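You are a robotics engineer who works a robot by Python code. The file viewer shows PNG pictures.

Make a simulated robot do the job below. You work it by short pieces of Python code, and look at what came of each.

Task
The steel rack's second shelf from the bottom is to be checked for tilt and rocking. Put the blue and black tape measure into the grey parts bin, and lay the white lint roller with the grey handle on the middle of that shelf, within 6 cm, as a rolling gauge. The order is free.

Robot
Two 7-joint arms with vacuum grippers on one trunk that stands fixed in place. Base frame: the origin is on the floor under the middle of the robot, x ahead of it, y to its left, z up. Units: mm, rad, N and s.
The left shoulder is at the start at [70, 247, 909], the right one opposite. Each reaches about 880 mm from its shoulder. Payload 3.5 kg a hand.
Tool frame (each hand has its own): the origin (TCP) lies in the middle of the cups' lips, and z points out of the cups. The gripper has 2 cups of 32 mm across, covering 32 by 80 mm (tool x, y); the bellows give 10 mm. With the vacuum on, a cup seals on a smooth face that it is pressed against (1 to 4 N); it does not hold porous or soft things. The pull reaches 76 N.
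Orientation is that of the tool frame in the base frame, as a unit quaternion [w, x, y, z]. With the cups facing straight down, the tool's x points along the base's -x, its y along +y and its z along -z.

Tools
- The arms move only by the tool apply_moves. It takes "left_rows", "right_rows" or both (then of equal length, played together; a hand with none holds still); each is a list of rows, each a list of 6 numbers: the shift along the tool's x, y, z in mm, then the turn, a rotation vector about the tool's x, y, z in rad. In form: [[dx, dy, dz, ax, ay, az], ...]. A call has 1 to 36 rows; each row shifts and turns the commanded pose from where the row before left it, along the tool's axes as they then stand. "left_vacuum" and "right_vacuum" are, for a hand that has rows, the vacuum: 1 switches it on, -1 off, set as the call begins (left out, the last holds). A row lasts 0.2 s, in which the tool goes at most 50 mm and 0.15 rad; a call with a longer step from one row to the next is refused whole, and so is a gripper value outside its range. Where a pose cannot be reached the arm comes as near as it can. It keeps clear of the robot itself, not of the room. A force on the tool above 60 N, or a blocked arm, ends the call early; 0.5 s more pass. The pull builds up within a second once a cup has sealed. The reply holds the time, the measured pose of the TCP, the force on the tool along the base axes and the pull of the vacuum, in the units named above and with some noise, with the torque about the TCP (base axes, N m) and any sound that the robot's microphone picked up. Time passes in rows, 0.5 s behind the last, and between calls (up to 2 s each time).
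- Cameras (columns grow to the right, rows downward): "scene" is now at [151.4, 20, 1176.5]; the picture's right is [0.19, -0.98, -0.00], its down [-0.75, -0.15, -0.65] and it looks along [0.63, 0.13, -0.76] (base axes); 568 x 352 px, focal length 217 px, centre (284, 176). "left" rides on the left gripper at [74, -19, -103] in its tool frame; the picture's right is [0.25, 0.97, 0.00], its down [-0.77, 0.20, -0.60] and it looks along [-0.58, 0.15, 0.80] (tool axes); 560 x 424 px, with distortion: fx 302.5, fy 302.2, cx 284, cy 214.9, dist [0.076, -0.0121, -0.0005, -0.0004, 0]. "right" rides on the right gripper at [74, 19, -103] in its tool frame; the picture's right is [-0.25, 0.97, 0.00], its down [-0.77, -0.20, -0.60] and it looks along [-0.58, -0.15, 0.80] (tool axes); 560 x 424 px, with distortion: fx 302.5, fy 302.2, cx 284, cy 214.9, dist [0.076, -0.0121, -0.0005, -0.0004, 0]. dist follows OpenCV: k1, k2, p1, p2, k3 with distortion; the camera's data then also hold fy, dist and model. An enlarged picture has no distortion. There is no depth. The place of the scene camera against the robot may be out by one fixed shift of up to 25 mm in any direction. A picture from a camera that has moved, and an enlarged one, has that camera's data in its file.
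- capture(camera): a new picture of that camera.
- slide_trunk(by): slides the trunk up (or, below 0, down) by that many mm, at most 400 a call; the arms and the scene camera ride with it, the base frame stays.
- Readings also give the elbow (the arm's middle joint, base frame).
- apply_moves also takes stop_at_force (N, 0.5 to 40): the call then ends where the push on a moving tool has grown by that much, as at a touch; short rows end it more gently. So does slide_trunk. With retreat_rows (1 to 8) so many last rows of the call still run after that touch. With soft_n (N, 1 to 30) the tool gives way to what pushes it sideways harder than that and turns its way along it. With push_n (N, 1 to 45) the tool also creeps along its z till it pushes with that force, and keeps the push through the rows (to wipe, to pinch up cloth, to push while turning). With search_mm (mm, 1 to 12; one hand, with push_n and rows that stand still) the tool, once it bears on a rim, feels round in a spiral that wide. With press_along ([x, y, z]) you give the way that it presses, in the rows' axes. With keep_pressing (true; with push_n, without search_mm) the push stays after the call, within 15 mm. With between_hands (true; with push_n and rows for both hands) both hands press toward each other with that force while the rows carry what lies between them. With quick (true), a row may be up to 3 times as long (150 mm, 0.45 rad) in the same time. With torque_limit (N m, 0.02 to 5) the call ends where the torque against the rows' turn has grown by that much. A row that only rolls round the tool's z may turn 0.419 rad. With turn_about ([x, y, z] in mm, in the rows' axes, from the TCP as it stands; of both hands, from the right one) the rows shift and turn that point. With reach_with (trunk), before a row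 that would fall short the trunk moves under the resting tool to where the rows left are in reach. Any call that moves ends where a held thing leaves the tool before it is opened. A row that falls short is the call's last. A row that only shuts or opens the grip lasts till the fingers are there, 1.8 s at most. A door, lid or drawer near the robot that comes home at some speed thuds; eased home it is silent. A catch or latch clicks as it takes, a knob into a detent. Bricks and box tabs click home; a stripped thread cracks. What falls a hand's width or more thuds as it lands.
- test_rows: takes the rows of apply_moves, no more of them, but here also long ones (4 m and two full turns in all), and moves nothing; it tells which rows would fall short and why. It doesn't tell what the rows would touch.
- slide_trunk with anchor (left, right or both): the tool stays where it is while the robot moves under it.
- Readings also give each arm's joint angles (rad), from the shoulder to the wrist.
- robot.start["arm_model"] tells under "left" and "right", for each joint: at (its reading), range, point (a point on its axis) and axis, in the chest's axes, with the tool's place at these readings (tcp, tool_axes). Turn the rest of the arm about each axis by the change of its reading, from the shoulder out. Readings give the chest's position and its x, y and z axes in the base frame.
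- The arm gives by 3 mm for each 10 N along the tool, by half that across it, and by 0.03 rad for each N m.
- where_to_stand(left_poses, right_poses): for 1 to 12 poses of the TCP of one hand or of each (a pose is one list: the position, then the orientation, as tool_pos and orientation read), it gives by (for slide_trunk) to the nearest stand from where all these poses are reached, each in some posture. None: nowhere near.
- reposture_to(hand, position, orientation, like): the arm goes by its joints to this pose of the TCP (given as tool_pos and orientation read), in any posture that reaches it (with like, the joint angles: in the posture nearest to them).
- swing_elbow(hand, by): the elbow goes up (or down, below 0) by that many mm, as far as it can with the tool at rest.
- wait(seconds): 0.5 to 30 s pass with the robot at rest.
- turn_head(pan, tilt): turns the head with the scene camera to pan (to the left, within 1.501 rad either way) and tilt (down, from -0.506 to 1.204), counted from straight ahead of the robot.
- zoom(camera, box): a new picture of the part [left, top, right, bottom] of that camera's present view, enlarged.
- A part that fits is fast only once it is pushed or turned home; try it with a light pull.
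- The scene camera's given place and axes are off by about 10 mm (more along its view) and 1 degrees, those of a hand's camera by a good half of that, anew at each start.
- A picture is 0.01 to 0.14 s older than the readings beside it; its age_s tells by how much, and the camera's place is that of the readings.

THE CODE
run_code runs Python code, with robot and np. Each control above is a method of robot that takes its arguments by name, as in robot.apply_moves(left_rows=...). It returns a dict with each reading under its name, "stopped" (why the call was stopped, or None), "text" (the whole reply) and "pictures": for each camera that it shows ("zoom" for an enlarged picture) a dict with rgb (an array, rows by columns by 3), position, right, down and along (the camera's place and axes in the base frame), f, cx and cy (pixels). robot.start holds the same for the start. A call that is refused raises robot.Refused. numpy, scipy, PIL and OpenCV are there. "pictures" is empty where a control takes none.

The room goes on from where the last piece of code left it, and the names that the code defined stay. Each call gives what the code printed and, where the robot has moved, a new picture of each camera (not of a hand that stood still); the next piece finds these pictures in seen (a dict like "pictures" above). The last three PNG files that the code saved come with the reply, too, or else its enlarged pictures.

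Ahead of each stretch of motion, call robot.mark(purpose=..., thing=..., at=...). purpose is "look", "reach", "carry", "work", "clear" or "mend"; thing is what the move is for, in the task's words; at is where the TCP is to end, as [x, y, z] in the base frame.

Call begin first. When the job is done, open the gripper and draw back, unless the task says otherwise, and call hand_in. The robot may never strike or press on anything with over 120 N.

Request:
begin()

```text
The code runs in /workdir/runs/start0.
t: 0.0
left_tool_pos: [563.2, 134.2, 1045.0]
left_orientation: [0.0, 0.0, 1.0, -0.001]
left_contact_force: [-0.3, 0.4, -0.6]
left_wrist_torque: [0.01, -0.02, 0.02]
left_pull: 0.1
left_joint angles: [2.742, -0.093, 0.236, 1.222, 0.143, -1.508, 0.11]
left_elbow: [236.9, 209.1, 1227.6]
right_tool_pos: [562.4, -293.8, 1036.8]
right_orientation: [0.0, 0.0, 1.0, 0.0]
right_contact_force: [-0.4, 0.2, -0.2]
right_wrist_torque: [0.01, -0.02, 0.01]
right_pull: 0.0
right_joint angles: [2.747, 0.038, 0.024, 1.262, 0.485, -1.475, -0.476]
right_elbow: [235.4, -261.1, 1229.2]
trunk travel left (down, up): [-405.0, 435.0]
chest position: [1.2, 1.1, 908.4]
chest axes: [[1.0, -0.0002, -0.0002], [0.0002, 1.0, 0.0], [0.0002, 0.0, 1.0]]
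head pan, tilt: [0.195, 0.867]
at 0 s; pictures: scene, right, left
```

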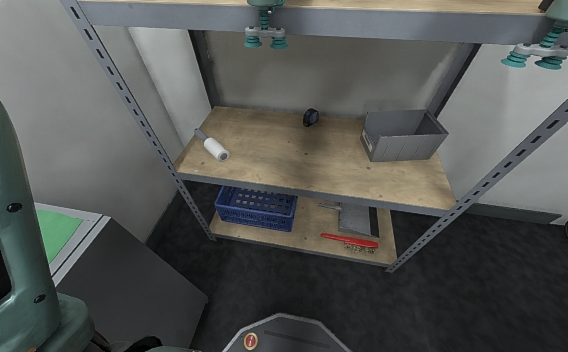

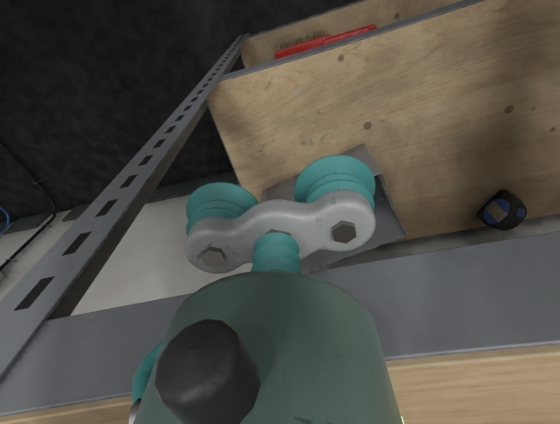

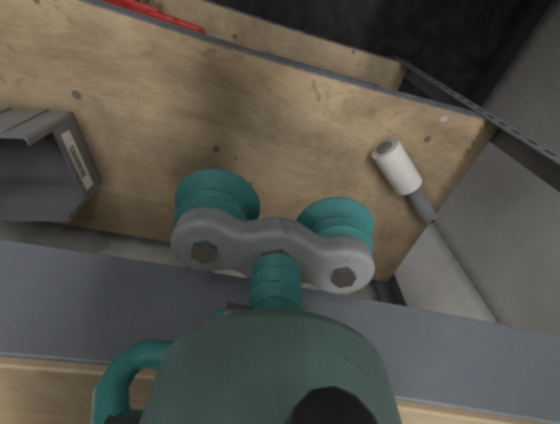

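```python
import json
from PIL import Image
s=robot.start
print(s.keys())
for k,v in s['pictures'].items():
    print(k,{a:b for a,b in v.items() if a!='rgb'})
print(json.dumps(s['arm_model']))
P0=s['pictures']
def save(p,name,scale=1):
    im=Image.fromarray(np.asarray(p['rgb']).astype(np.uint8))
    if scale!=1: im=im.resize((int(im.width*scale),int(im.height*scale)),Image.LANCZOS)
    im.save(name)
z1=robot.zoom(camera='scene',box=[160,80,470,280])['pictures']['zoom']
z2=robot.zoom(camera='scene',box=[280,95,340,140])['pictures']['zoom']
z3=robot.zoom(camera='scene',box=[175,115,255,175])['pictures']['zoom']
print({a:b for a,b in z1.items() if a!='rgb'},z1['rgb'].shape)
```

```text
dict_keys(['stopped', 'text', 't', 'left_tool_pos', 'left_orientation', 'left_contact_force', 'left_wrist_torque', 'left_pull', 'left_joint angles', 'left_elbow', 'right_tool_pos', 'right_orientation', 'right_contact_force', 'right_wrist_torque', 'right_pull', 'right_joint angles', 'right_elbow', 'trunk travel left (down, up)', 'chest position', 'chest axes', 'head pan, tilt', 'pictures', 'arm_model'])
scene {'position': array([ 151.4,   20. , 1176.5]), 'right': array([ 1.942e-01, -9.810e-01, -1.000e-04]), 'down': array([-0.7486, -0.1481, -0.6463]), 'along': array([ 0.634 ,  0.1255, -0.7631]), 'f': 216.8, 'cx': 284.0, 'cy': 176.0, 'age_s': 0.016}
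right {'position': array([ 488.3, -274. , 1139.6]), 'right': array([0.2539, 0.9672, 0.0014]), 'down': array([ 0.7707, -0.2032,  0.604 ]), 'along': array([ 0.5845, -0.1524, -0.797 ]), 'f': 302.5, 'cx': 284.0, 'cy': 214.9, 'fy': 302.2, 'dist': array([ 0.076 , -0.0121, -0.0005, -0.0004,  0.    ]), 'model': 'radial', 'age_s': 0.045}
left {'position': array([ 488.3,  114.1, 1146.8]), 'right': array([-2.528e-01,  9.675e-01, -3.000e-04]), 'down': array([0.7709, 0.2016, 0.6042]), 'along': array([ 0.5847,  0.1526, -0.7969]), 'f': 302.5, 'cx': 284.0, 'cy': 214.9, 'fy': 302.2, 'dist': array([ 0.076 , -0.0121, -0.0005, -0.0004,  0.    ]), 'model': 'radial', 'age_s': 0.035}
{"left": {"at": [2.74121, -0.09215, 0.23614, 1.22191, 0.14329, -1.50884, 0.10978], "range": [[-1.15192, 2.96706], [-0.40143, 2.56563], [-2.56563, 2.56563], [0.03491, 2.51327], [-1.46608, 1.46608], [-2.00713, 2.00713], [-3.00197, 3.00197]], "point": [[69.9, 174.2, 0.1], [69.9, 246.8, 0.1], [111.4, 236.9, 98.4], [236.0, 206.7, 315.3], [485.4, 142.4, 330.7], [562.4, 133.9, 325.9], [562.4, 133.9, 270.9]], "axis": [[0.0, -1.0, 0.0], [-0.921, 0.0, 0.3896], [-0.388, 0.0919, -0.9171], [0.2503, 0.9681, -0.0089], [0.0614, -0.0067, 0.9981], [-0.1097, -0.994, 0.0], [-0.0001, 0.0, 1.0]], "slides": [false, false, false, false, false, false, false], "tcp": [562.5, 133.9, 135.9], "tool_axes": [[-1.0, 0.0001, -0.0001], [0.0001, 1.0, 0.0], [0.0001, 0.0, -1.0]]}, "right": {"at": [2.7468, 0.0391, 0.02374, 1.26152, 0.48503, -1.4748, -0.47578], "range": [[-1.15192, 2.96706], [-0.40143, 2.56563], [-2.56563, 2.56563], [0.03491, 2.51327], [-1.46608, 1.46608], [-2.00713, 2.00713], [-3.00197, 3.00197]], "point": [[69.9, -174.2, 0.1], [69.9, -246.7, 0.1], [111.0, -250.8, 99.0], [235.8, -259.9, 317.7], [493.6, -258.5, 327.0], [562.3, -293.9,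 319.5], [562.3, -293.9, 264.5]], "axis": [[0.0, -1.0, 0.0], [0.9231, 0.0, -0.3845], [0.3842, -0.039, 0.9224], [-0.0069, 0.999, 0.0451], [-0.085, 0.0444, -0.9954], [-0.4585, -0.8887, -0.0005], [0.0002, 0.0004, -1.0]], "slides": [false, false, false, false, false, false, false], "tcp": [562.3, -293.9, 129.5], "tool_axes": [[-1.0, 0.0005, -0.0002], [0.0005, 1.0, 0.0004], [0.0002, 0.0004, -1.0]]}}
{'position': array([ 151.4,   20. , 1176.5]), 'right': array([ 1.942e-01, -9.810e-01, -1.000e-04]), 'down': array([-0.7486, -0.1481, -0.6463]), 'along': array([ 0.634 ,  0.1255, -0.7631]), 'f': 381.5, 'cx': 229.4, 'cy': 169.0, 'age_s': 0.016} (352, 568, 3)
at 0 s; pictures: 002_zoom.png, 003_zoom.png, 004_zoom.png
```

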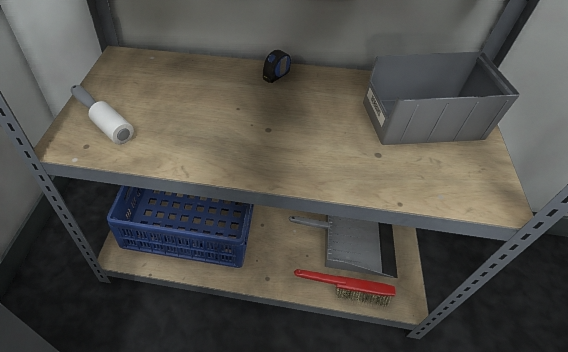

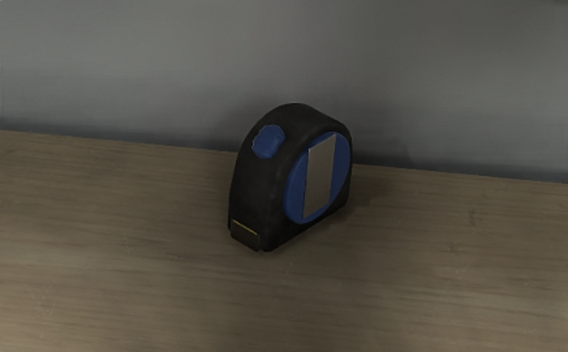

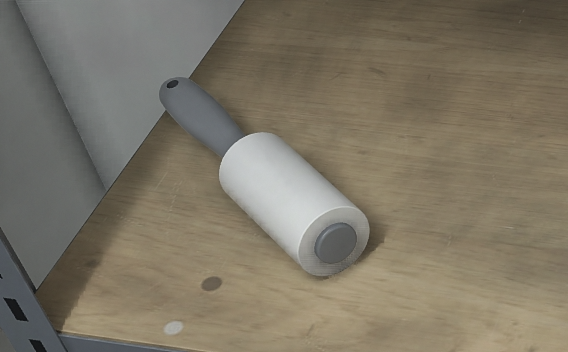

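```python
z4=robot.zoom(camera='right',box=[460,175,545,240])['pictures']['zoom']
z5=robot.zoom(camera='left',box=[340,110,500,240])['pictures']['zoom']
z6=robot.zoom(camera='scene',box=[345,95,465,175])['pictures']['zoom']
for z in (z2,z3,z4,z5,z6): print({a:b for a,b in z.items() if a!='rgb'},z['rgb'].shape)
```

```text
{'position': array([ 151.4,   20. , 1176.5]), 'right': array([ 1.942e-01, -9.810e-01, -1.000e-04]), 'down': array([-0.7486, -0.1481, -0.6463]), 'along': array([ 0.634 ,  0.1255, -0.7631]), 'f': 1695.8, 'cx': 80.6, 'cy': 633.6, 'age_s': 0.016} (352, 568, 3)
{'position': array([ 151.4,   20. , 1176.5]), 'right': array([ 1.942e-01, -9.810e-01, -1.000e-04]), 'down': array([-0.7486, -0.1481, -0.6463]), 'along': array([ 0.634 ,  0.1255, -0.7631]), 'f': 1271.8, 'cx': 688.8, 'cy': 357.9, 'age_s': 0.016} (352, 568, 3)
{'position': array([ 488.3, -274. , 1139.6]), 'right': array([0.2539, 0.9672, 0.0014]), 'down': array([ 0.7707, -0.2032,  0.604 ]), 'along': array([ 0.5845, -0.1524, -0.797 ]), 'f': 1998.4, 'cx': -1112.7, 'cy': 257.3, 'age_s': 0.045} (420, 560, 3)
{'position': array([ 488.3,  114.1, 1146.8]), 'right': array([-2.528e-01,  9.675e-01, -3.000e-04]), 'down': array([0.7709, 0.2016, 0.6042]), 'along': array([ 0.5847,  0.1526, -0.7969]), 'f': 985.7, 'cx': -151.0, 'cy': 338.1, 'age_s': 0.035} (420, 560, 3)
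{'position': array([ 151.4,   20. , 1176.5]), 'right': array([ 1.942e-01, -9.810e-01, -1.000e-04]), 'down': array([-0.7486, -0.1481, -0.6463]), 'along': array([ 0.634 ,  0.1255, -0.7631]), 'f': 953.9, 'cx': -248.4, 'cy': 356.4, 'age_s': 0.016} (352, 568, 3)
at 0 s; pictures: 005_zoom.png, 006_zoom.png, 007_zoom.png
```

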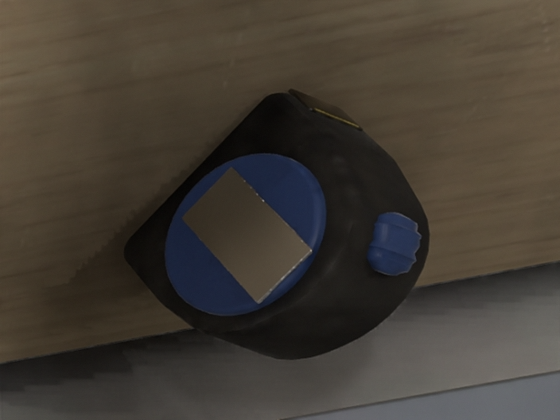

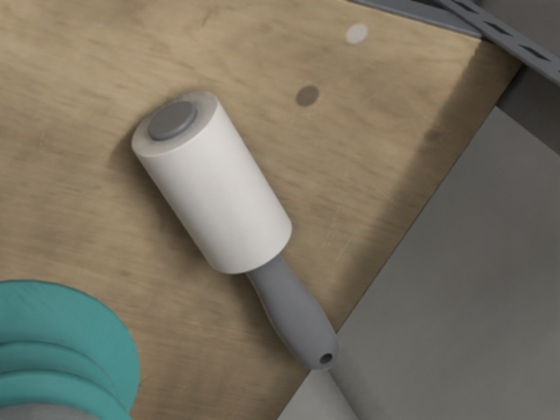

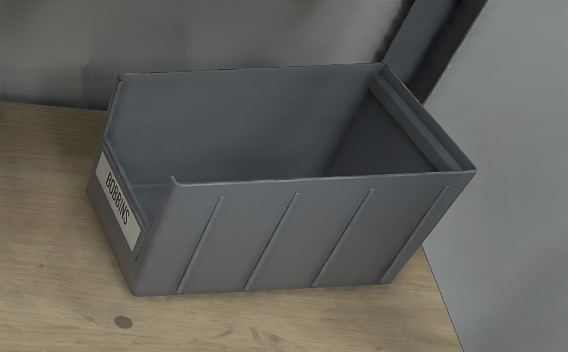

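```python
import cv2
from scipy.spatial.transform import Rotation as Rot
np.set_printoptions(precision=3,suppress=True,linewidth=160)
def ray(p,u,v):
    if 'dist' in p:
        K=np.array([[p['f'],0,p['cx']],[0,p['fy'],p['cy']],[0,0,1]])
        x,y=cv2.undistortPoints(np.array([[[u,v]]],float),K,np.array(p['dist']))[0,0]
    else:
        x=(u-p['cx'])/p['f'];y=(v-p['cy'])/p.get('fy',p['f'])
    d=np.array(p['right'])*x+np.array(p['down'])*y+np.array(p['along'])
    return np.array(p['position'],float),d/np.linalg.norm(d)
def proj(p,X):
    d=np.array(X,float)-p['position']
    c=np.array([d@p['right'],d@p['down'],d@p['along']])
    if 'dist' in p:
        K=np.array([[p['f'],0,p['cx']],[0,p['fy'],p['cy']],[0,0,1]])
        return cv2.projectPoints(c[None],np.zeros(3),np.zeros(3),K,np.array(p['dist']))[0][0,0]
    return np.array([p['cx']+p['f']*c[0]/c[2],p['cy']+p['f']*c[1]/c[2]])
def tri(*obs):
    A=np.zeros((3,3));b=np.zeros(3);rs=[]
    for p,u,v in obs:
        o,d=ray(p,u,v);M=np.eye(3)-np.outer(d,d);A+=M;b+=M@o;rs.append((o,M))
    X=np.linalg.solve(A,b)
    return X,np.array([np.linalg.norm(M@(X-o)) for o,M in rs])
def onz(p,u,v,z):
    o,d=ray(p,u,v);return o+d*(z-o[2])/d[2]
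print('knot',tri((z3,212,284),(z5,307,96)))
print('white',tri((z3,173,328),(z5,357,33)))
print('knot bin',tri((z6,123,322),(P0['right'],367,126),(P0['left'],76,94)))
print('knot bin LR',tri((P0['right'],367,126),(P0['left'],76,94)))
print('knot mid',tri((z1,268,130),(P0['right'],509,109),(P0['left'],216,149)))
print('knot mid LR',tri((P0['right'],509,109),(P0['left'],216,149)))
print('roller cap',tri((z3,337,244),(z5,172,120)))
print('roller hole',tri((z3,172.5,84),(z5,326,358)))
for n,a,b in [('clip top front',(309,149),(312,251)),('clip top back',(336,133),(259,304)),('clip bot front',(304,218),(232,168)),('clip bot back',(329,201),(183,219)),('hook L',(233,220),(361,127)),('hook R',(257,234),(313,108))]:
    print(n,tri((z2,*a),(z4,*b)))
za=robot.zoom(camera='scene',box=[0,0,284,176])['pictures']['zoom']
zb=robot.zoom(camera='scene',box=[284,0,568,176])['pictures']['zoom']
zc=robot.zoom(camera='scene',box=[150,176,434,352])['pictures']['zoom']
```

```text
knot (array([658.079, 445.626, 569.846]), array([5.015, 5.015]))
white (array([614.357, 451.123, 573.459]), array([5.256, 5.256]))
knot bin (array([ 727.036, -179.861,  601.355]), array([4.55 , 1.063, 4.623]))
knot bin LR (array([ 725.465, -181.271,  606.943]), array([1.762, 1.762]))
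knot mid (array([764.846,  53.673, 596.259]), array([3.993, 2.153, 5.194]))
knot mid LR (array([762.907,  51.722, 604.112]), array([2.568, 2.568]))
roller cap (array([684.643, 361.68 , 596.043]), array([3.67, 3.67]))
roller hole (array([824.267, 547.398, 593.131]), array([5.951, 5.951]))
clip top front (array([954.238,  54.068, 648.525]), array([3.066, 3.066]))
clip top back (array([972.155,  41.263, 648.631]), array([3.143, 3.143]))
clip bot front (array([952.441,  52.386, 605.456]), array([3.253, 3.253]))
clip bot back (array([970.86 ,  40.105, 605.173]), array([2.877, 2.877]))
hook L (array([948.158,  91.709, 602.221]), array([3.757, 3.757]))
hook R (array([937.605,  76.564, 601.742]), array([3.101, 3.101]))
at 0 s; pictures: 008_zoom.png, 009_zoom.png, 010_zoom.png
```

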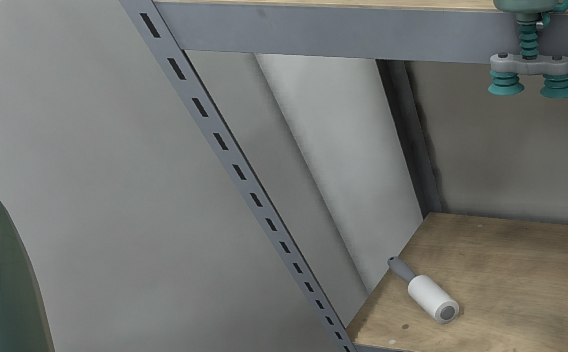

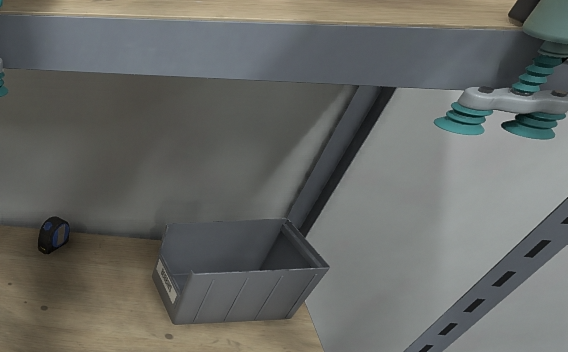

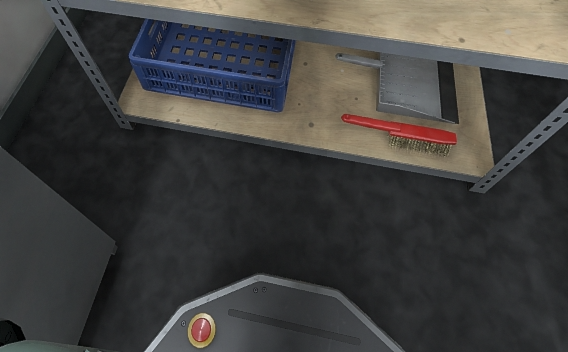

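```python
def mosaic(cam,base,k=3,region=None):
    H,W=base['rgb'].shape[:2]
    f=base['f']*k; cx=base['cx']*k; cy=base['cy']*k
    out=np.zeros((H*k,W*k,3),np.uint8)
    tw,th=W/k,H/k
    l,t,r,b=region or (0,0,W,H)
    nx=int(np.ceil((r-l-tw)/(tw*0.85)))+1; ny=int(np.ceil((b-t-th)/(th*0.85)))+1
    for y in np.linspace(t,max(t,b-th),max(ny,1)):
        for x in np.linspace(l,max(l,r-tw),max(nx,1)):
            z=robot.zoom(camera=cam,box=[int(x),int(y),min(W,int(x+tw)),min(H,int(y+th))])['pictures']['zoom']
            sc=f/z['f']
            M=np.array([[sc,0,cx-sc*z['cx']],[0,sc,cy-sc*z['cy']]])
            w=cv2.warpAffine(np.asarray(z['rgb']).astype(np.uint8),M,(W*k,H*k),flags=cv2.INTER_CUBIC)
            m=cv2.warpAffine(np.ones(z['rgb'].shape[:2],np.uint8),M,(W*k,H*k),flags=cv2.INTER_NEAREST)
            m=cv2.erode(m,np.ones((5,5),np.uint8))>0
            out[m]=w[m]
    return dict(rgb=out,position=z['position'],right=z['right'],down=z['down'],along=z['along'],f=f,cx=cx,cy=cy)
M0={c:mosaic(c,P0[c]) for c in ('scene','left','right')}
for c in M0: save(M0[c],f'm0_{c}.png')
```

```text
at 0 s; pictures: m0_scene.png, m0_left.png, m0_right.png
```

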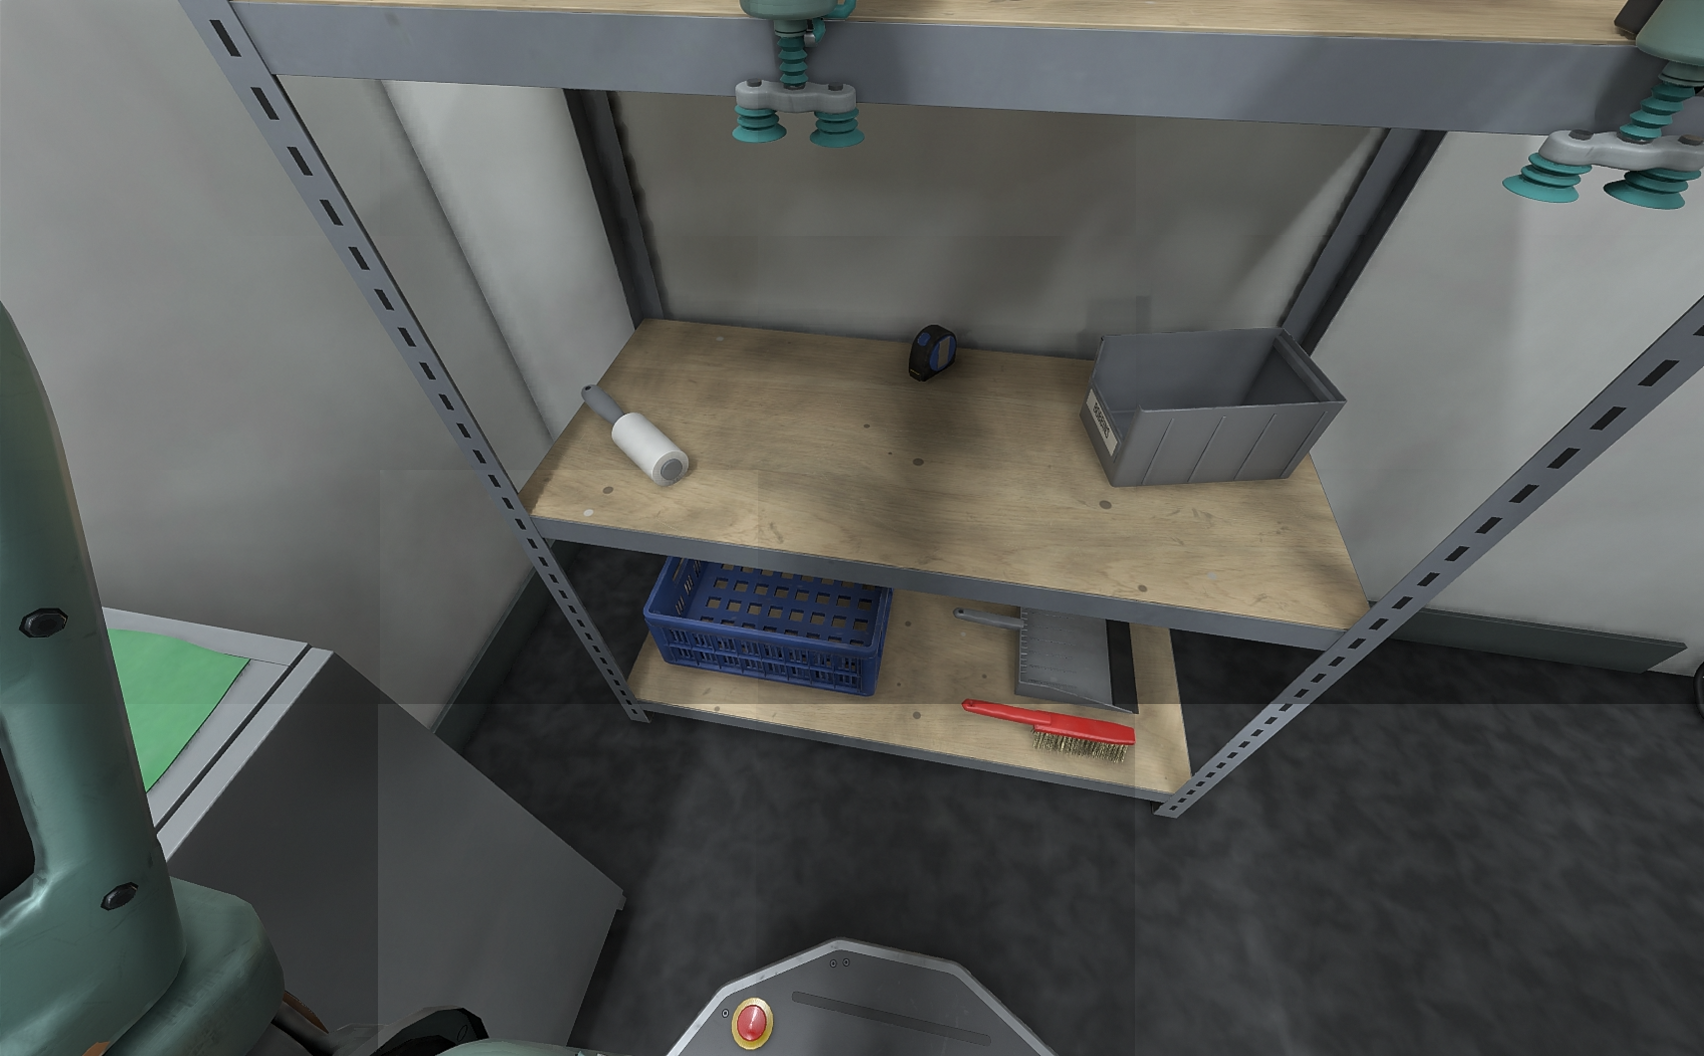

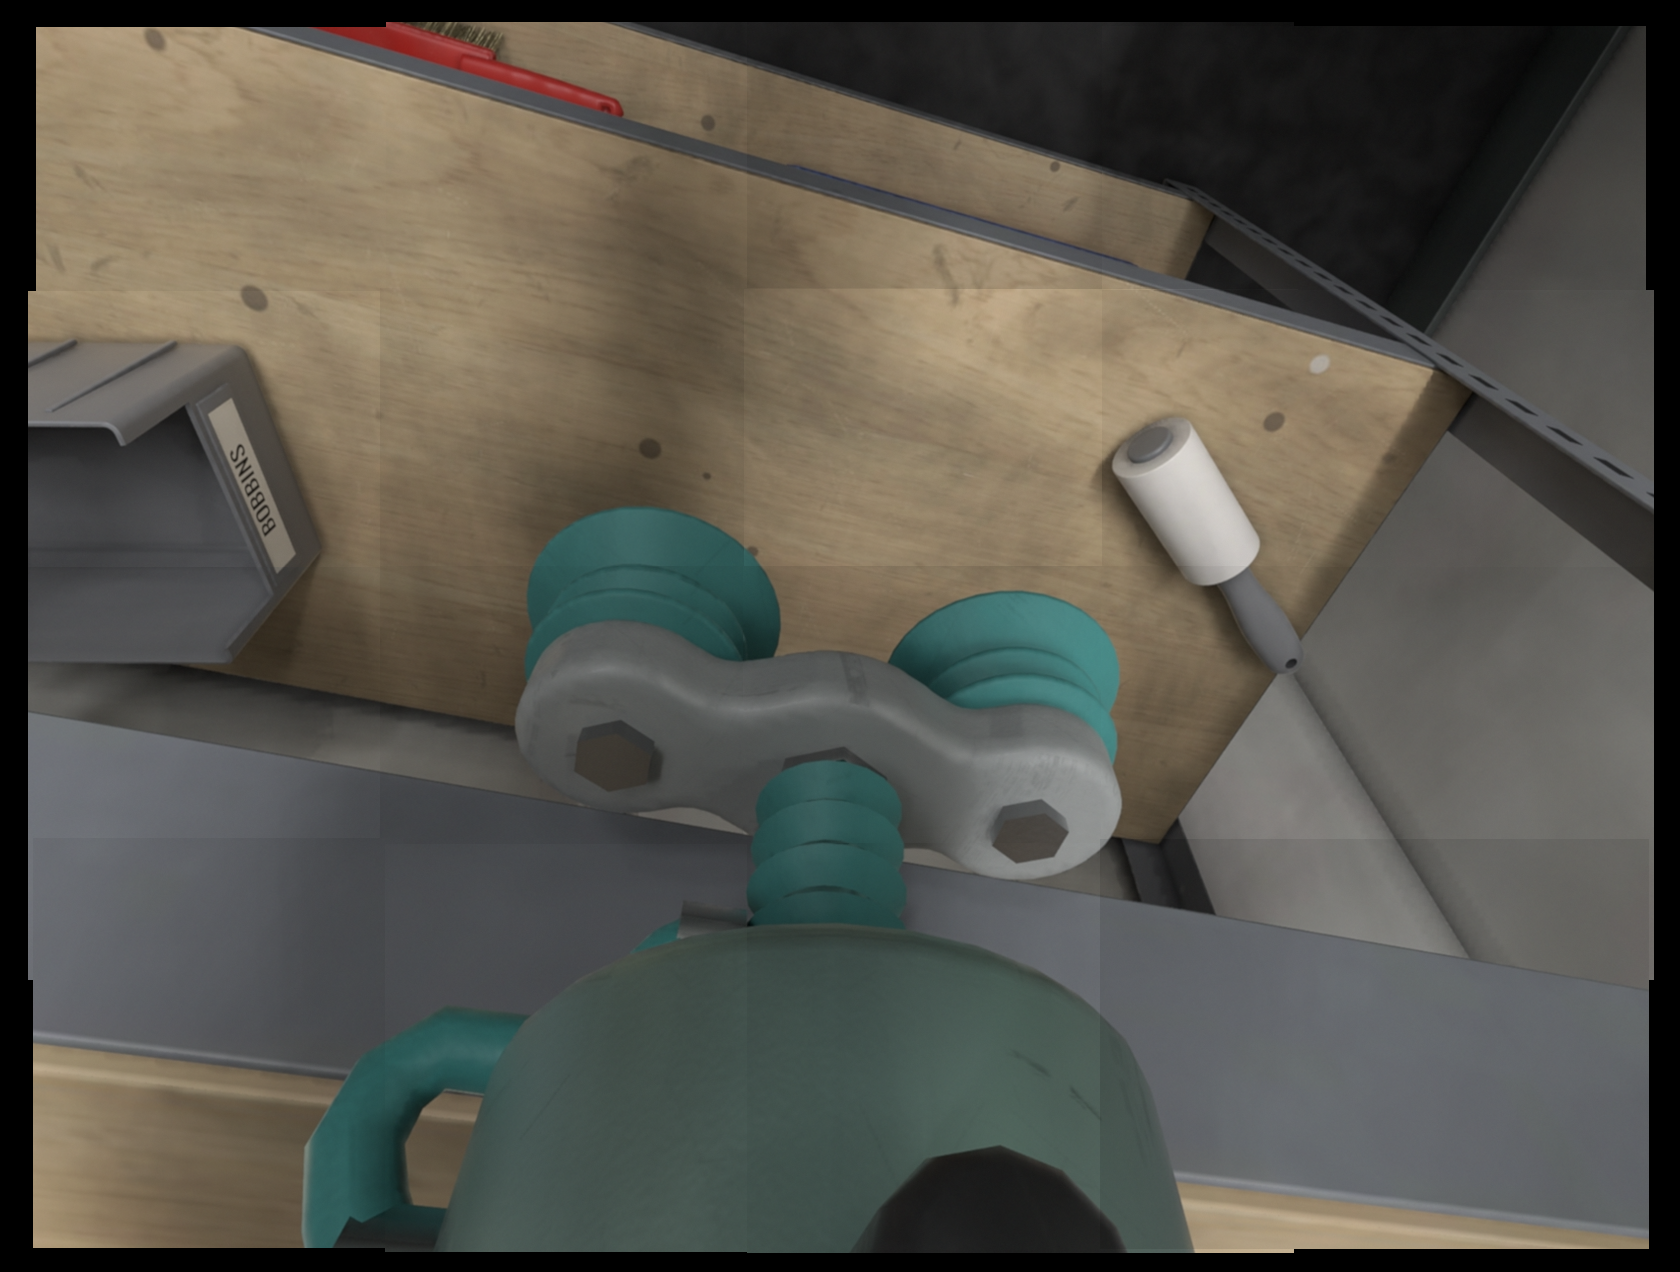

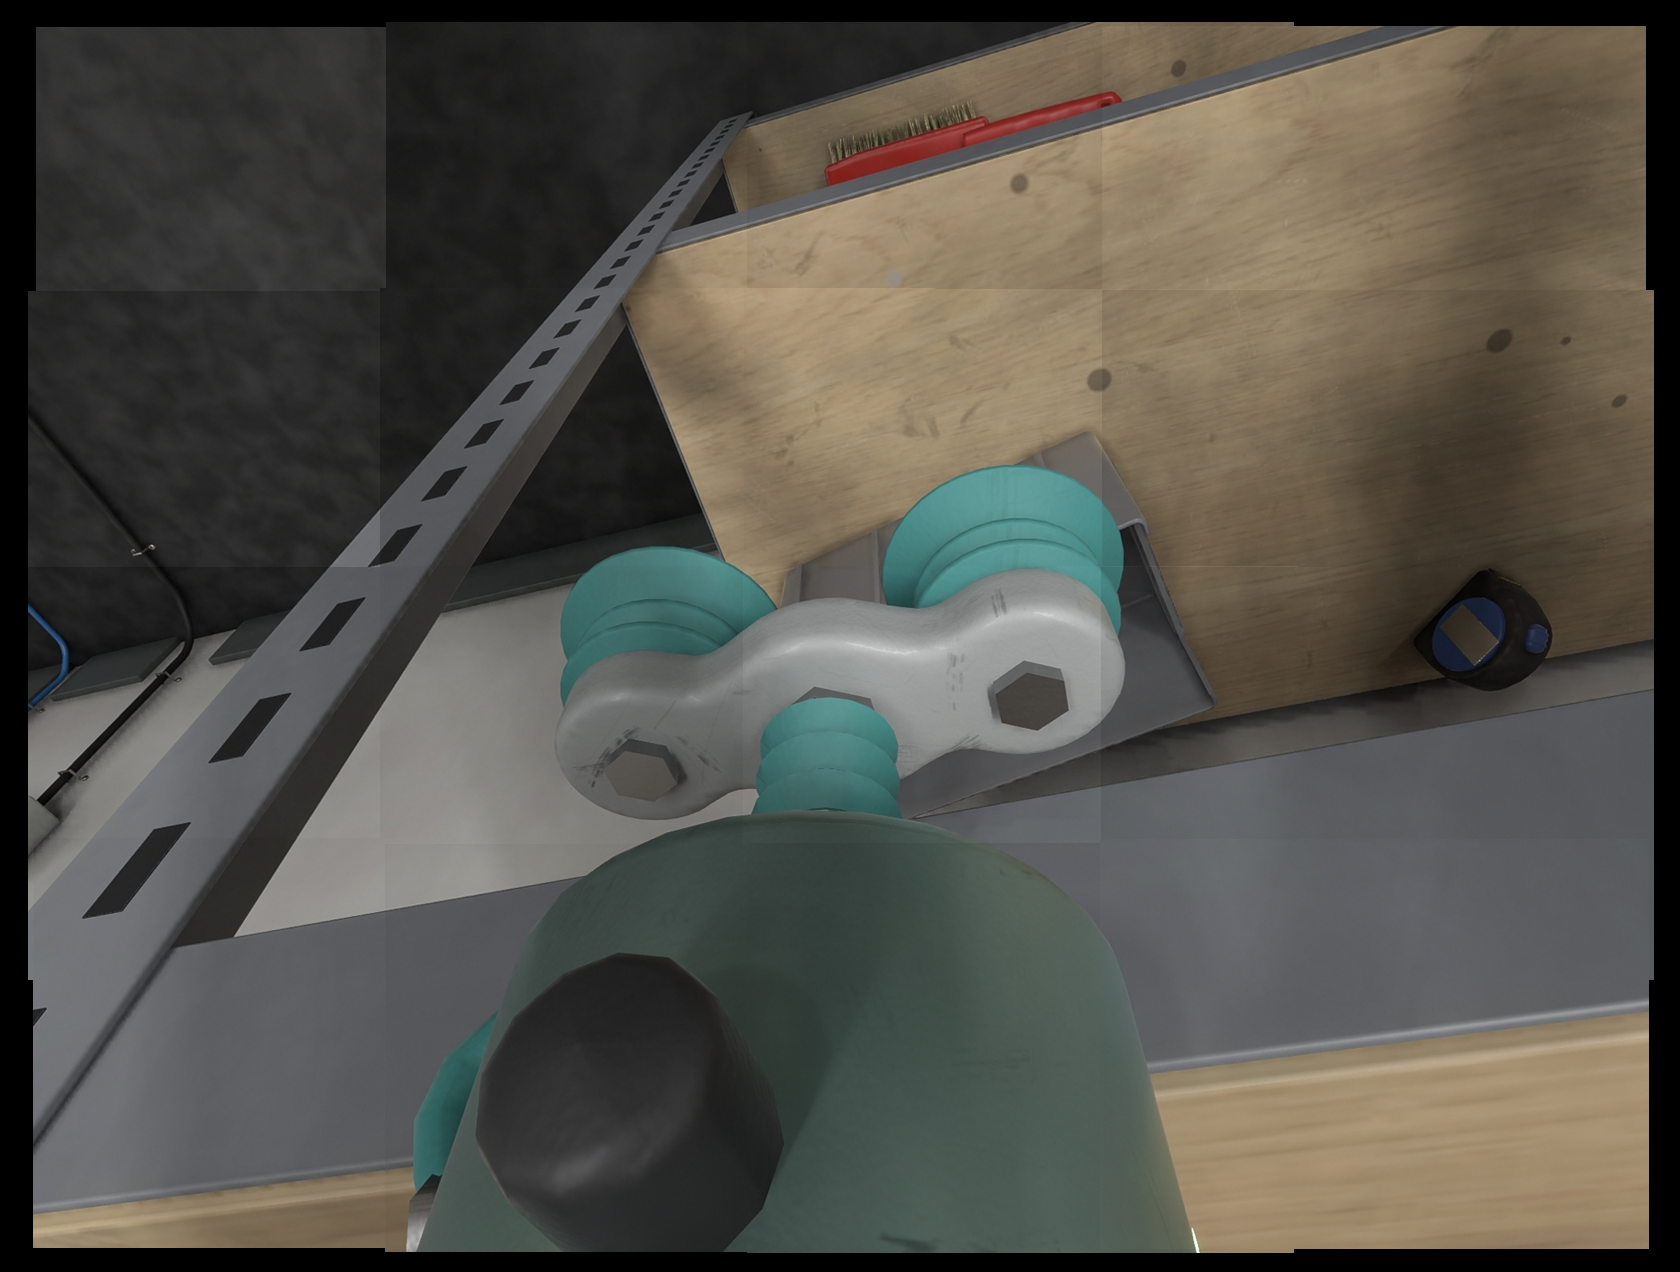

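```python
from scipy.optimize import least_squares
def q2R(q): return Rot.from_quat([q[1],q[2],q[3],q[0]]).as_matrix()
def R2q(R):
    q=Rot.from_matrix(R).as_quat(); return [float(q[3]),float(q[0]),float(q[1]),float(q[2])]
def tealmask(im):
    im=im.astype(int); return ((im[...,1]-im[...,0]>18)&(im[...,2]-im[...,0]>14)).astype(np.uint8)
def contour_pts(im,box,step=12):
    m=tealmask(im); m=cv2.morphologyEx(m,cv2.MORPH_CLOSE,np.ones((5,5),np.uint8))
    cs,_=cv2.findContours(m,cv2.RETR_EXTERNAL,cv2.CHAIN_APPROX_NONE)
    pts=np.vstack([c[:,0] for c in cs if len(c)>100])
    l,t,r,b=box
    return pts[(pts[:,0]>=l)&(pts[:,0]<=r)&(pts[:,1]>=t)&(pts[:,1]<=b)][::step]+0.5
cup={('left',-24):contour_pts(M0['left']['rgb'],(500,480,800,610)),
     ('left',24):contour_pts(M0['left']['rgb'],(895,570,1140,660)),
     ('right',-24):contour_pts(M0['right']['rgb'],(540,530,770,605)),
     ('right',24):contour_pts(M0['right']['rgb'],(870,440,1140,560))}
zs1=robot.zoom(camera='scene',box=[235,15,297,55])['pictures']['zoom']
zs2=robot.zoom(camera='scene',box=[495,32,568,77])['pictures']['zoom']
ims=[]
for h in ('left','right'):
    im=M0[h]['rgb'].copy()
    T=np.array(s[h+'_tool_pos']);R=q2R(s[h+'_orientation'])
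    for y in(-24,24):
        for p in cup[(h,y)]: cv2.circle(im,tuple(int(a) for a in p),3,(255,0,0),-1)
        for a in np.linspace(0,6.28,60):
            uv=proj(M0[h],T+R@[16*np.cos(a),y+16*np.sin(a),0]); cv2.circle(im,tuple(int(a) for a in uv),2,(255,255,0),-1)
    ims.append(im[400:900,450:1200])
Image.fromarray(np.hstack(ims)).save('a.png')
ims=[]
for h,z in (('left',zs1),('right',zs2)):
    im=np.array(z['rgb']).astype(np.uint8).copy()
    T=np.array(s[h+'_tool_pos']);R=q2R(s[h+'_orientation'])
    for y in(-24,24):
        for a in np.linspace(0,6.28,40):
            uv=proj(z,T+R@[16*np.cos(a),y+16*np.sin(a),0]); cv2.circle(im,tuple(int(a) for a in uv),1,(255,255,0),-1)
    ims.append(im)
Image.fromarray(np.vstack(ims)).save('b.png')
```

```text
at 0 s; pictures: a.png, b.png
```

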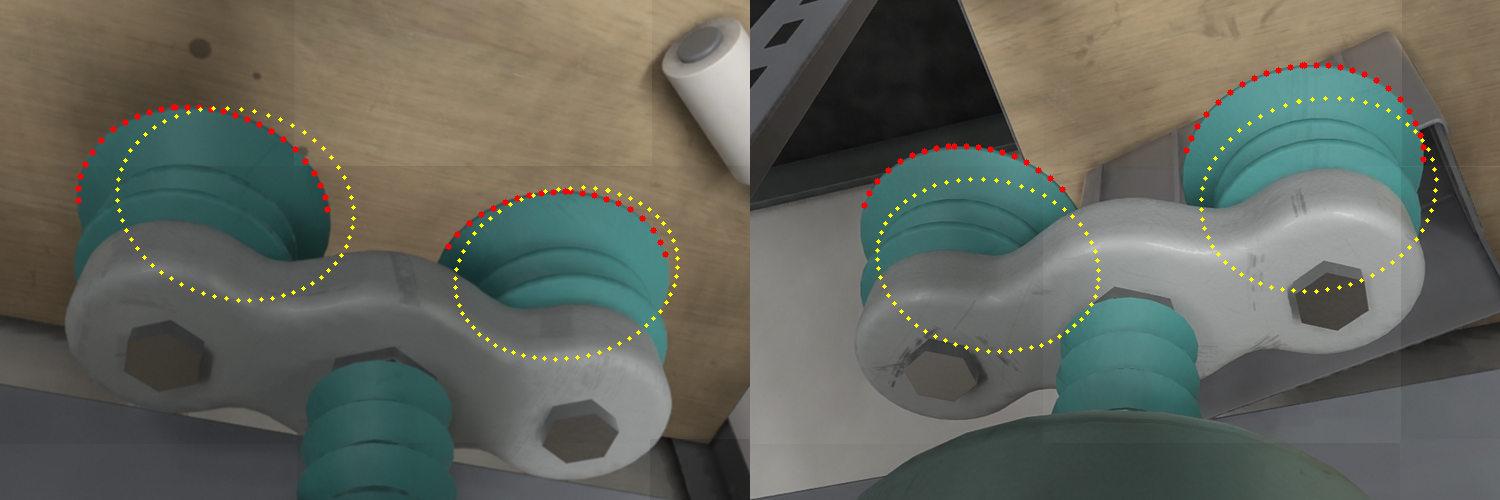

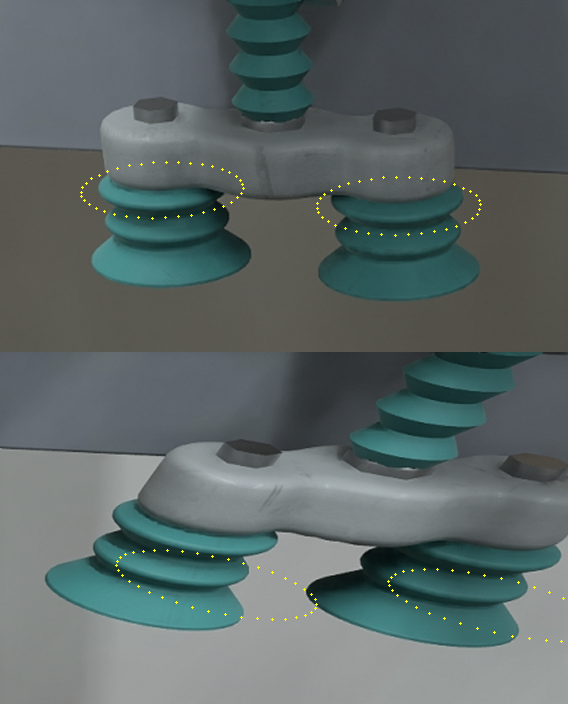

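```python
def corr(p,e):
    C=np.array([p['right'],p['down'],p['along']]).T
    U,_,Vt=np.linalg.svd(C);C=U@Vt
    C2=C@Rot.from_rotvec(e[3:6]).as_matrix()
    q=dict(p);q['position']=np.array(p['position'])+C@e[:3];q['right'],q['down'],q['along']=C2.T
    return q
def lower_arc(z,box,step=10):
    return contour_pts(np.array(z['rgb']),box,step)
cupobs=[]
for (h,y),pts in cup.items(): cupobs.append((h,M0[h],np.array(s[h+'_tool_pos']),q2R(s[h+'_orientation']),y,pts))
for h,z,y,box in (('left',zs1,24,(80,260,260,300)),('left',zs1,-24,(310,273,490,310)),('right',zs2,24,(40,240,235,290)),('right',zs2,-24,(300,250,510,300))):
    pts=lower_arc(z,box)
    if z is zs2:
        # keep the lower outline only
        pts=np.array([p for p in pts if p[1]> (225+(p[0]-45)*0.2 if y==24 else 238+(p[0]-305)*0.2)])
    cupobs.append(('scene',z,np.array(s[h+'_tool_pos']),q2R(s[h+'_orientation']),y,pts))
S,L,Rr=M0['scene'],M0['left'],M0['right']
LM={ # name: (plane, obs)
'A':(2,[('scene',S,1105,505),('left',L,254,298),('right',Rr,1099,380)]),
'B':(2,[('scene',S,1142,588),('left',L,155,39),('right',Rr,1019,183)]),
'C':(2,[('scene',S,918,462),('left',L,650,448),('right',Rr,1499,341)]),
'D':(2,[('scene',S,890,453),('left',L,707,476),('right',Rr,1566,341)]),
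'E':(2,[('scene',S,866,426),('left',L,752,551),('right',Rr,1619,401)]),
'F':(2,[('scene',S,608,490),('left',L,1274,421)]),
'W':(2,[('scene',S,588,512),('left',L,1319,364)]),
'G':(2,[('scene',S,1212,577),('right',Rr,893,279)]),
'k1':(1,[('scene',S,916,715),('left',L,708,123),('right',Rr,1178,68)]),
'k2':(1,[('scene',S,717,709),('left',L,1055,167)]),
'brush':(0,[('scene',S,967,704),('left',L,606,107),('right',Rr,1106,101)]),
'cap':(0,[('scene',z3,337,244),('left',z5,172,120)]),
'hole':(0,[('scene',z3,172.5,84),('left',z5,326,358)]),
'ctf':(0,[('scene',z2,309,149),('right',z4,312,251)]),
'ctb':(0,[('scene',z2,336,133),('right',z4,259,304)]),
'cbf':(0,[('scene',z2,304,218),('right',z4,232,168)]),
'cbb':(0,[('scene',z2,329,201),('right',z4,183,219)]),
'hookL':(0,[('scene',z2,233,220),('right',z4,361,127)]),
'hookR':(0,[('scene',z2,257,234),('right',z4,313,108)]),
}
# vertical / horizontal line constraints
VL=[('scene',S,(230,3),(647,717)),('scene',S,(1703,297),(1156,811)),('right',Rr,(34,1152),(752,113))]
CI={'scene':0,'left':1,'right':2}
th=np.linspace(0,2*np.pi,361)
def projN(p,X):
    d=X-p['position'];c=np.stack([d@p['right'],d@p['down'],d@p['along']],-1)
    return np.stack([p['cx']+p['f']*c[...,0]/c[...,2],p['cy']+p['f']*c[...,1]/c[...,2]],-1)
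def BA(verbose=True):
    names=list(LM)
    X0=[tri(*[(p,u,v) for c,p,u,v in LM[n][1]])[0] for n in names]
    x0=np.concatenate([np.zeros(18),[100,595],np.ravel(X0)])
    def res(x,parts=False):
        E=x[:18].reshape(3,6);h={1:x[18],2:x[19]};X=x[20:].reshape(-1,3);r=[];pr={}
        r+=list(E[0,:3]/15)+list(E[0,3:]/0.015)+list(E[1:,:3].ravel()/4)+list(E[1:,3:].ravel()/0.008)
        cache={}
        def cc(c,p):
            if id(p) not in cache: cache[id(p)]=corr(p,E[CI[c]])
            return cache[id(p)]
        for n,Xi in zip(names,X):
            pl,obs=LM[n];rr=[]
            if pl: rr.append((Xi[2]-h[pl])/0.3)
            for c,p,u,v in obs:
                rr+=list((proj(cc(c,p),Xi)-[u,v])/p['f']/0.0012)
            pr[n]=np.array(rr);r+=rr
        for i,(c,p,T,R,y,pts) in enumerate(cupobs):
            q=cc(c,p);uv=projN(q,T+np.stack([16*np.cos(th),y+16*np.sin(th),0*th],-1)@R.T)
            j=np.argmin(((pts[:,None]-uv[None,:-1])**2).sum(-1),1)
            t=uv[j+1]-uv[j];t/=np.linalg.norm(t,axis=1)[:,None];d=pts-uv[j]
            dist=np.linalg.norm(T-q['position'])
            rr=(d[:,0]*t[:,1]-d[:,1]*t[:,0])/p['f']*dist/(0.3 if c!='scene' else 0.6)/np.sqrt(len(pts)/3)
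            pr['cup%d'%i]=rr;r+=list(rr)
        for i,(c,p,a,b) in enumerate(VL):
            q=cc(c,p);n=np.cross(ray(q,*a)[1],ray(q,*b)[1]);n/=np.linalg.norm(n);r.append(n[2]/0.003);pr['v%d'%i]=np.array([r[-1]])
        return pr if parts else np.array(r)
    o=least_squares(res,x0,x_scale='jac',loss='soft_l1',f_scale=2)
    cov=np.linalg.inv(o.jac.T@o.jac);sd=np.sqrt(np.diag(cov))
    E=o.x[:18].reshape(3,6);X=dict(zip(names,o.x[20:].reshape(-1,3)))
    if verbose:
        print(E,'\n',sd[:18].reshape(3,6),'\nh',o.x[18:20],sd[18:20]);pr=res(o.x,True)
        for i,n in enumerate(names): print(n,X[n],sd[20+3*i:23+3*i],'maxres %.1f'%abs(pr[n]).max())
        print({k:round(float(abs(v).max()),1) for k,v in pr.items() if k not in names})
    return E,o.x[18:20],X
E,HH,XL=BA()
def C(c,p): return corr(p,E[CI[c]])
```

```text
[[ -1.672 -10.312 -14.911   0.004  -0.003   0.02 ]
 [  2.917  -1.513   3.823  -0.009   0.002   0.003]
 [  1.799   3.763  -0.152  -0.005   0.003   0.001]] 
 [[2.142 1.404 1.472 0.003 0.003 0.002]
 [0.409 0.491 0.762 0.004 0.003 0.002]
 [0.424 0.533 0.765 0.004 0.003 0.002]] 
h [ 88.326 601.772] [11.761  3.386]
A [ 733.28  -176.697  601.73 ] [2.987 1.247 3.383] maxres 0.9
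B [ 611.892 -207.839  601.677] [2.274 1.221 3.387] maxres 2.7
C [770.219  57.258 601.756] [3.267 1.235 3.396] maxres 1.2
D [780.615  96.054 601.788] [3.364 1.381 3.404] maxres 1.5
E [829.913 135.956 601.795] [3.744 1.634 3.413] maxres 0.9
F [653.014 438.296 601.823] [2.724 3.388 3.4  ] maxres 2.1
W [613.081 445.849 601.823] [2.52  3.377 3.399] maxres 2.6
G [ 642.825 -286.121  601.782] [2.47  1.547 3.384] maxres 0.4
k1 [662.854  16.828  88.348] [ 5.091  1.698 11.759] maxres 1.8
k2 [611.844 372.436  88.303] [ 4.721  4.792 11.763] maxres 1.4
brush [660.304 -69.053 167.65 ] [ 4.64   1.631 10.023] maxres 2.9
cap [675.281 353.875 632.788] [3.063 3.177 4.388] maxres 0.3
hole [800.471 521.573 642.372] [5.087 5.983 5.469] maxres 0.2
ctf [953.688  52.177 664.32 ] [5.004 2.018 3.789] maxres 0.1
ctb [970.727  39.229 665.002] [5.216 2.013 3.843] maxres 0.2
cbf [953.119  51.355 620.739] [5.306 2.075 4.325] maxres 0.4
cbb [970.661  38.802 620.91 ] [5.529 2.066 4.385] maxres 0.2
hookL [949.747  90.809 617.261] [5.295 2.285 4.379] maxres 0.5
hookR [939.225  75.693 616.358] [5.165 2.161 4.333] maxres 0.1
{'cup0': 0.8, 'cup1': 0.6, 'cup2': 0.2, 'cup3': 0.6, 'cup4': 5.2, 'cup5': 4.6, 'cup6': 5.5, 'cup7': 5.2, 'v0': 1.3, 'v1': 0.2, 'v2': 3.9}
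at 0 s; pictures: none, as the robot has not moved
```

```python
ims=[]
for h,z in (('left',zs1),('right',zs2)):
    im=np.array(z['rgb']).astype(np.uint8).copy()
    T=np.array(s[h+'_tool_pos']);R=q2R(s[h+'_orientation'])
    for y in(-24,24):
        for a in np.linspace(0,6.28,40):
            uv=proj(C('scene',z),T+R@[16*np.cos(a),y+16*np.sin(a),0]); cv2.circle(im,tuple(int(a) for a in uv),1,(255,255,0),-1)
    for o in cupobs:
        if o[1] is z:
            for p in o[5]: cv2.circle(im,tuple(int(a) for a in p),2,(255,0,0),-1)
    ims.append(im)
Image.fromarray(np.vstack(ims)).save('b.png')
```

```text
at 0 s; pictures: b.png
```

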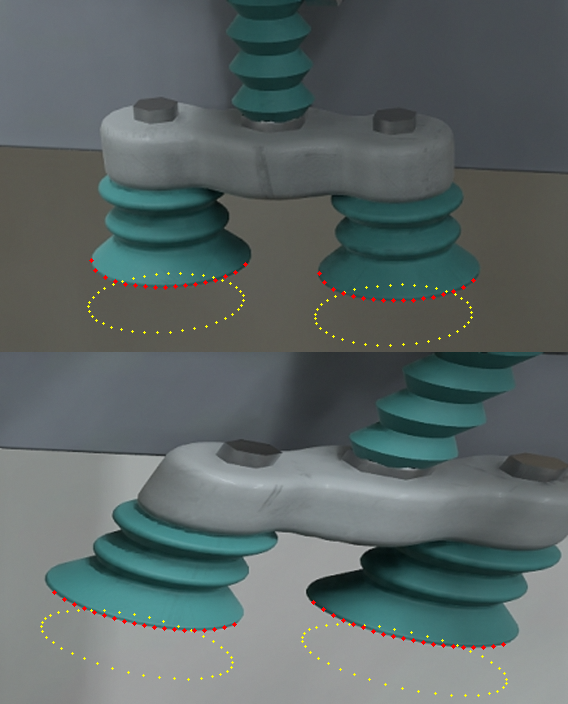

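```python
def BA(verbose=True,E0=None):
    names=list(LM)
    X0=[tri(*[(p,u,v) for c,p,u,v in LM[n][1]])[0] for n in names]
    x0=np.concatenate([np.zeros(18) if E0 is None else E0.ravel(),[100,595],np.ravel(X0)])
    def res(x,parts=False):
        E=x[:18].reshape(3,6);h={1:x[18],2:x[19]};X=x[20:].reshape(-1,3);r=[];pr={}
        r+=list(E[0,:3]/15)+list(E[0,3:]/0.015)+list(E[1:,:3].ravel()/4)+list(E[1:,3:].ravel()/0.008)
        cache={}
        def cc(c,p):
            if id(p) not in cache: cache[id(p)]=corr(p,E[CI[c]])
            return cache[id(p)]
        for n,Xi in zip(names,X):
            pl,obs=LM[n];rr=[]
            if pl: rr.append((Xi[2]-h[pl])/0.3)
            for c,p,u,v in obs:
                rr+=list((proj(cc(c,p),Xi)-[u,v])/p['f']/0.0012)
            pr[n]=np.array(rr);r+=rr
        for i,(c,p,T,R,y,pts) in enumerate(cupobs):
            q=cc(c,p);lc=R.T@(np.array(p['position'])-T)-[0,y,0];t0=np.arctan2(lc[1],lc[0]);tt=t0+np.linspace(-1.75,1.75,240)
            uv=projN(q,T+np.stack([16*np.cos(tt),y+16*np.sin(tt),0*tt],-1)@R.T)
            j=np.argmin(((pts[:,None]-uv[None,:-1])**2).sum(-1),1)
            t=uv[j+1]-uv[j];t/=np.linalg.norm(t,axis=1)[:,None];d=pts-uv[j]
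            dist=np.linalg.norm(T-q['position'])
            rr=(d[:,0]*t[:,1]-d[:,1]*t[:,0])/p['f']*dist/(0.3 if c!='scene' else 0.6)/np.sqrt(len(pts)/3)
            pr['cup%d'%i]=rr;r+=list(rr)
        for i,(c,p,a,b) in enumerate(VL):
            q=cc(c,p);n=np.cross(ray(q,*a)[1],ray(q,*b)[1]);n/=np.linalg.norm(n);r.append(n[2]/0.003);pr['v%d'%i]=np.array([r[-1]])
        return pr if parts else np.array(r)
    o=least_squares(res,x0,x_scale='jac',loss='soft_l1',f_scale=2)
    cov=np.linalg.inv(o.jac.T@o.jac);sd=np.sqrt(np.diag(cov))
    E=o.x[:18].reshape(3,6);X=dict(zip(names,o.x[20:].reshape(-1,3)))
    if verbose:
        print(E,'\n',sd[:18].reshape(3,6),'\nh',o.x[18:20],sd[18:20]);pr=res(o.x,True)
        for i,n in enumerate(names): print(n,X[n],sd[20+3*i:23+3*i],'maxres %.1f'%abs(pr[n]).max())
        print({k:round(float(abs(v).max()),1) for k,v in pr.items() if k not in names})
    return E,o.x[18:20],X
E,HH,XL=BA(E0=E*0.6)
h2=HH[1]
Sc,Lc,Rc=C('scene',S),C('left',L),C('right',Rr)
print('shelf corners')
for n,p,u,v in [('back left',Sc,645,319),('back left L',Lc,1162,843),('left edge front',Sc,519,493),('left edge front L',Lc,1472,396),('front L',Sc,533,516),('front L L',Lc,1436,368),('front R',Sc,1346,629),('front R R',Rc,658,254),('right edge',Sc,1369,605),('right edge R',Rc,624,305),('right edge2',Sc,1310,456),('back edge',Sc,1090,359),('back edge R',Rc,1300,700),('back edge R',Rc,1650,641)]:
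    print(n,onz(p,u,v,h2))
print('feet',onz(Sc,1156,812,0),onz(Sc,1177,817,0),onz(Sc,648,722,0),onz(Sc,632,719,0))
print('cabinet foot',onz(Sc,622,908,0))
z6c=C('scene',z6)
print('bin bottom',onz(z6c,134,296,h2),onz(z6c,391,283,h2),onz(Lc,240,347,h2),onz(Rc,1092,432,h2))
print('bin top near-left',tri((z6c,173,179),(Lc,123,443)),'far-left',tri((z6c,120,77),(Lc,228,660)))
print('label',tri((z6c,103,152),(Lc,277,572)),tri((z6c,132,252),(Lc,232,398)),tri((z6c,141,230),(Lc,208,412)))
```

```text
[[ -1.289   0.251 -14.996   0.007  -0.006   0.018]
 [  2.283  -0.551   5.549   0.002   0.007   0.005]
 [  2.153   4.849   0.806   0.006  -0.     -0.   ]] 
 [[1.762 1.016 1.176 0.002 0.003 0.002]
 [0.385 0.44  0.723 0.003 0.003 0.002]
 [0.395 0.476 0.744 0.004 0.003 0.002]] 
h [ 87.196 594.43 ] [10.516  3.088]
A [ 730.617 -176.719  594.395] [2.699 1.14  3.086] maxres 0.4
B [ 608.61  -208.294  594.406] [2.056 1.072 3.078] maxres 0.5
C [767.501  58.663 594.439] [2.945 1.137 3.102] maxres 0.3
D [777.929  97.683 594.469] [3.029 1.272 3.109] maxres 0.3
E [827.283 137.674 594.437] [3.365 1.507 3.117] maxres 0.8
F [649.301 442.142 594.449] [2.462 3.023 3.104] maxres 0.4
W [609.148 449.89  594.456] [2.288 2.998 3.102] maxres 0.8
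G [ 639.578 -286.596  594.387] [2.237 1.421 3.092] maxres 1.3
k1 [653.426  17.63   87.203] [ 4.472  1.5   10.514] maxres 0.3
k2 [601.924 373.493  87.189] [ 4.163  4.254 10.518] maxres 0.4
brush [652.117 -68.456 164.185] [4.1   1.48  9.141] maxres 3.7
cap [674.311 359.263 620.689] [2.803 2.88  4.069] maxres 0.6
hole [800.703 529.29  630.809] [4.591 5.42  5.042] maxres 0.3
ctf [953.564  54.085 655.18 ] [4.672 1.938 3.644] maxres 0.0
ctb [970.743  41.024 655.758] [4.881 1.935 3.707] maxres 0.2
cbf [952.508  53.213 611.404] [4.94  1.993 4.149] maxres 0.3
cbb [970.149  40.538 611.502] [5.159 1.988 4.218] maxres 0.0
hookL [949.112  92.982 607.882] [4.918 2.192 4.187] maxres 0.4
hookR [938.438  77.727 607.111] [4.797 2.073 4.145] maxres 0.1
{'cup0': 0.2, 'cup1': 0.4, 'cup2': 0.4, 'cup3': 0.4, 'cup4': 0.5, 'cup5': 0.4, 'cup6': 0.3, 'cup7': 0.2, 'v0': 1.1, 'v1': 0.7, 'v2': 0.7}
shelf corners
back left [1034.904  550.631  594.43 ]
back left L [1038.382  556.34   594.43 ]
left edge front [625.556 552.755 594.43 ]
left edge front L [602.904 554.754 594.43 ]
front L [592.176 515.184 594.43 ]
front L L [592.985 521.346 594.43 ]
front R [ 591.755 -411.644  594.43 ]
front R R [ 592.612 -412.922  594.43 ]
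right edge [ 628.041 -444.49   594.43 ]
right edge R [ 614.037 -442.983  594.43 ]
right edge2 [ 864.372 -443.625  594.43 ]
back edge [1037.927 -173.07   594.43 ]
back edge R [1032.667  -48.097  594.43 ]
back edge R [1039.14   204.743  594.43 ]
feet [ 591.019 -413.693    0.   ] [ 588.906 -448.215    0.   ] [588.684 523.594   0.   ] [588.92  556.575   0.   ]
cabinet foot [283.601 443.341   0.   ]
bin bottom [ 763.629 -187.92   594.43 ] [ 816.886 -406.003  594.43 ] [ 763.284 -188.456  594.43 ] [ 764.1   -184.503  594.43 ]
bin top near-left (array([ 768.306, -183.051,  716.906]), array([0.016, 0.016])) far-left (array([ 901.269, -151.693,  717.879]), array([0.258, 0.258]))
label (array([ 880.123, -152.348,  654.438]), array([0.147, 0.147])) (array([ 778.587, -177.223,  630.307]), array([0.152, 0.152])) (array([ 775.927, -176.468,  656.87 ]), array([0.56, 0.56]))
at 0 s; pictures: none, as the robot has not moved
```

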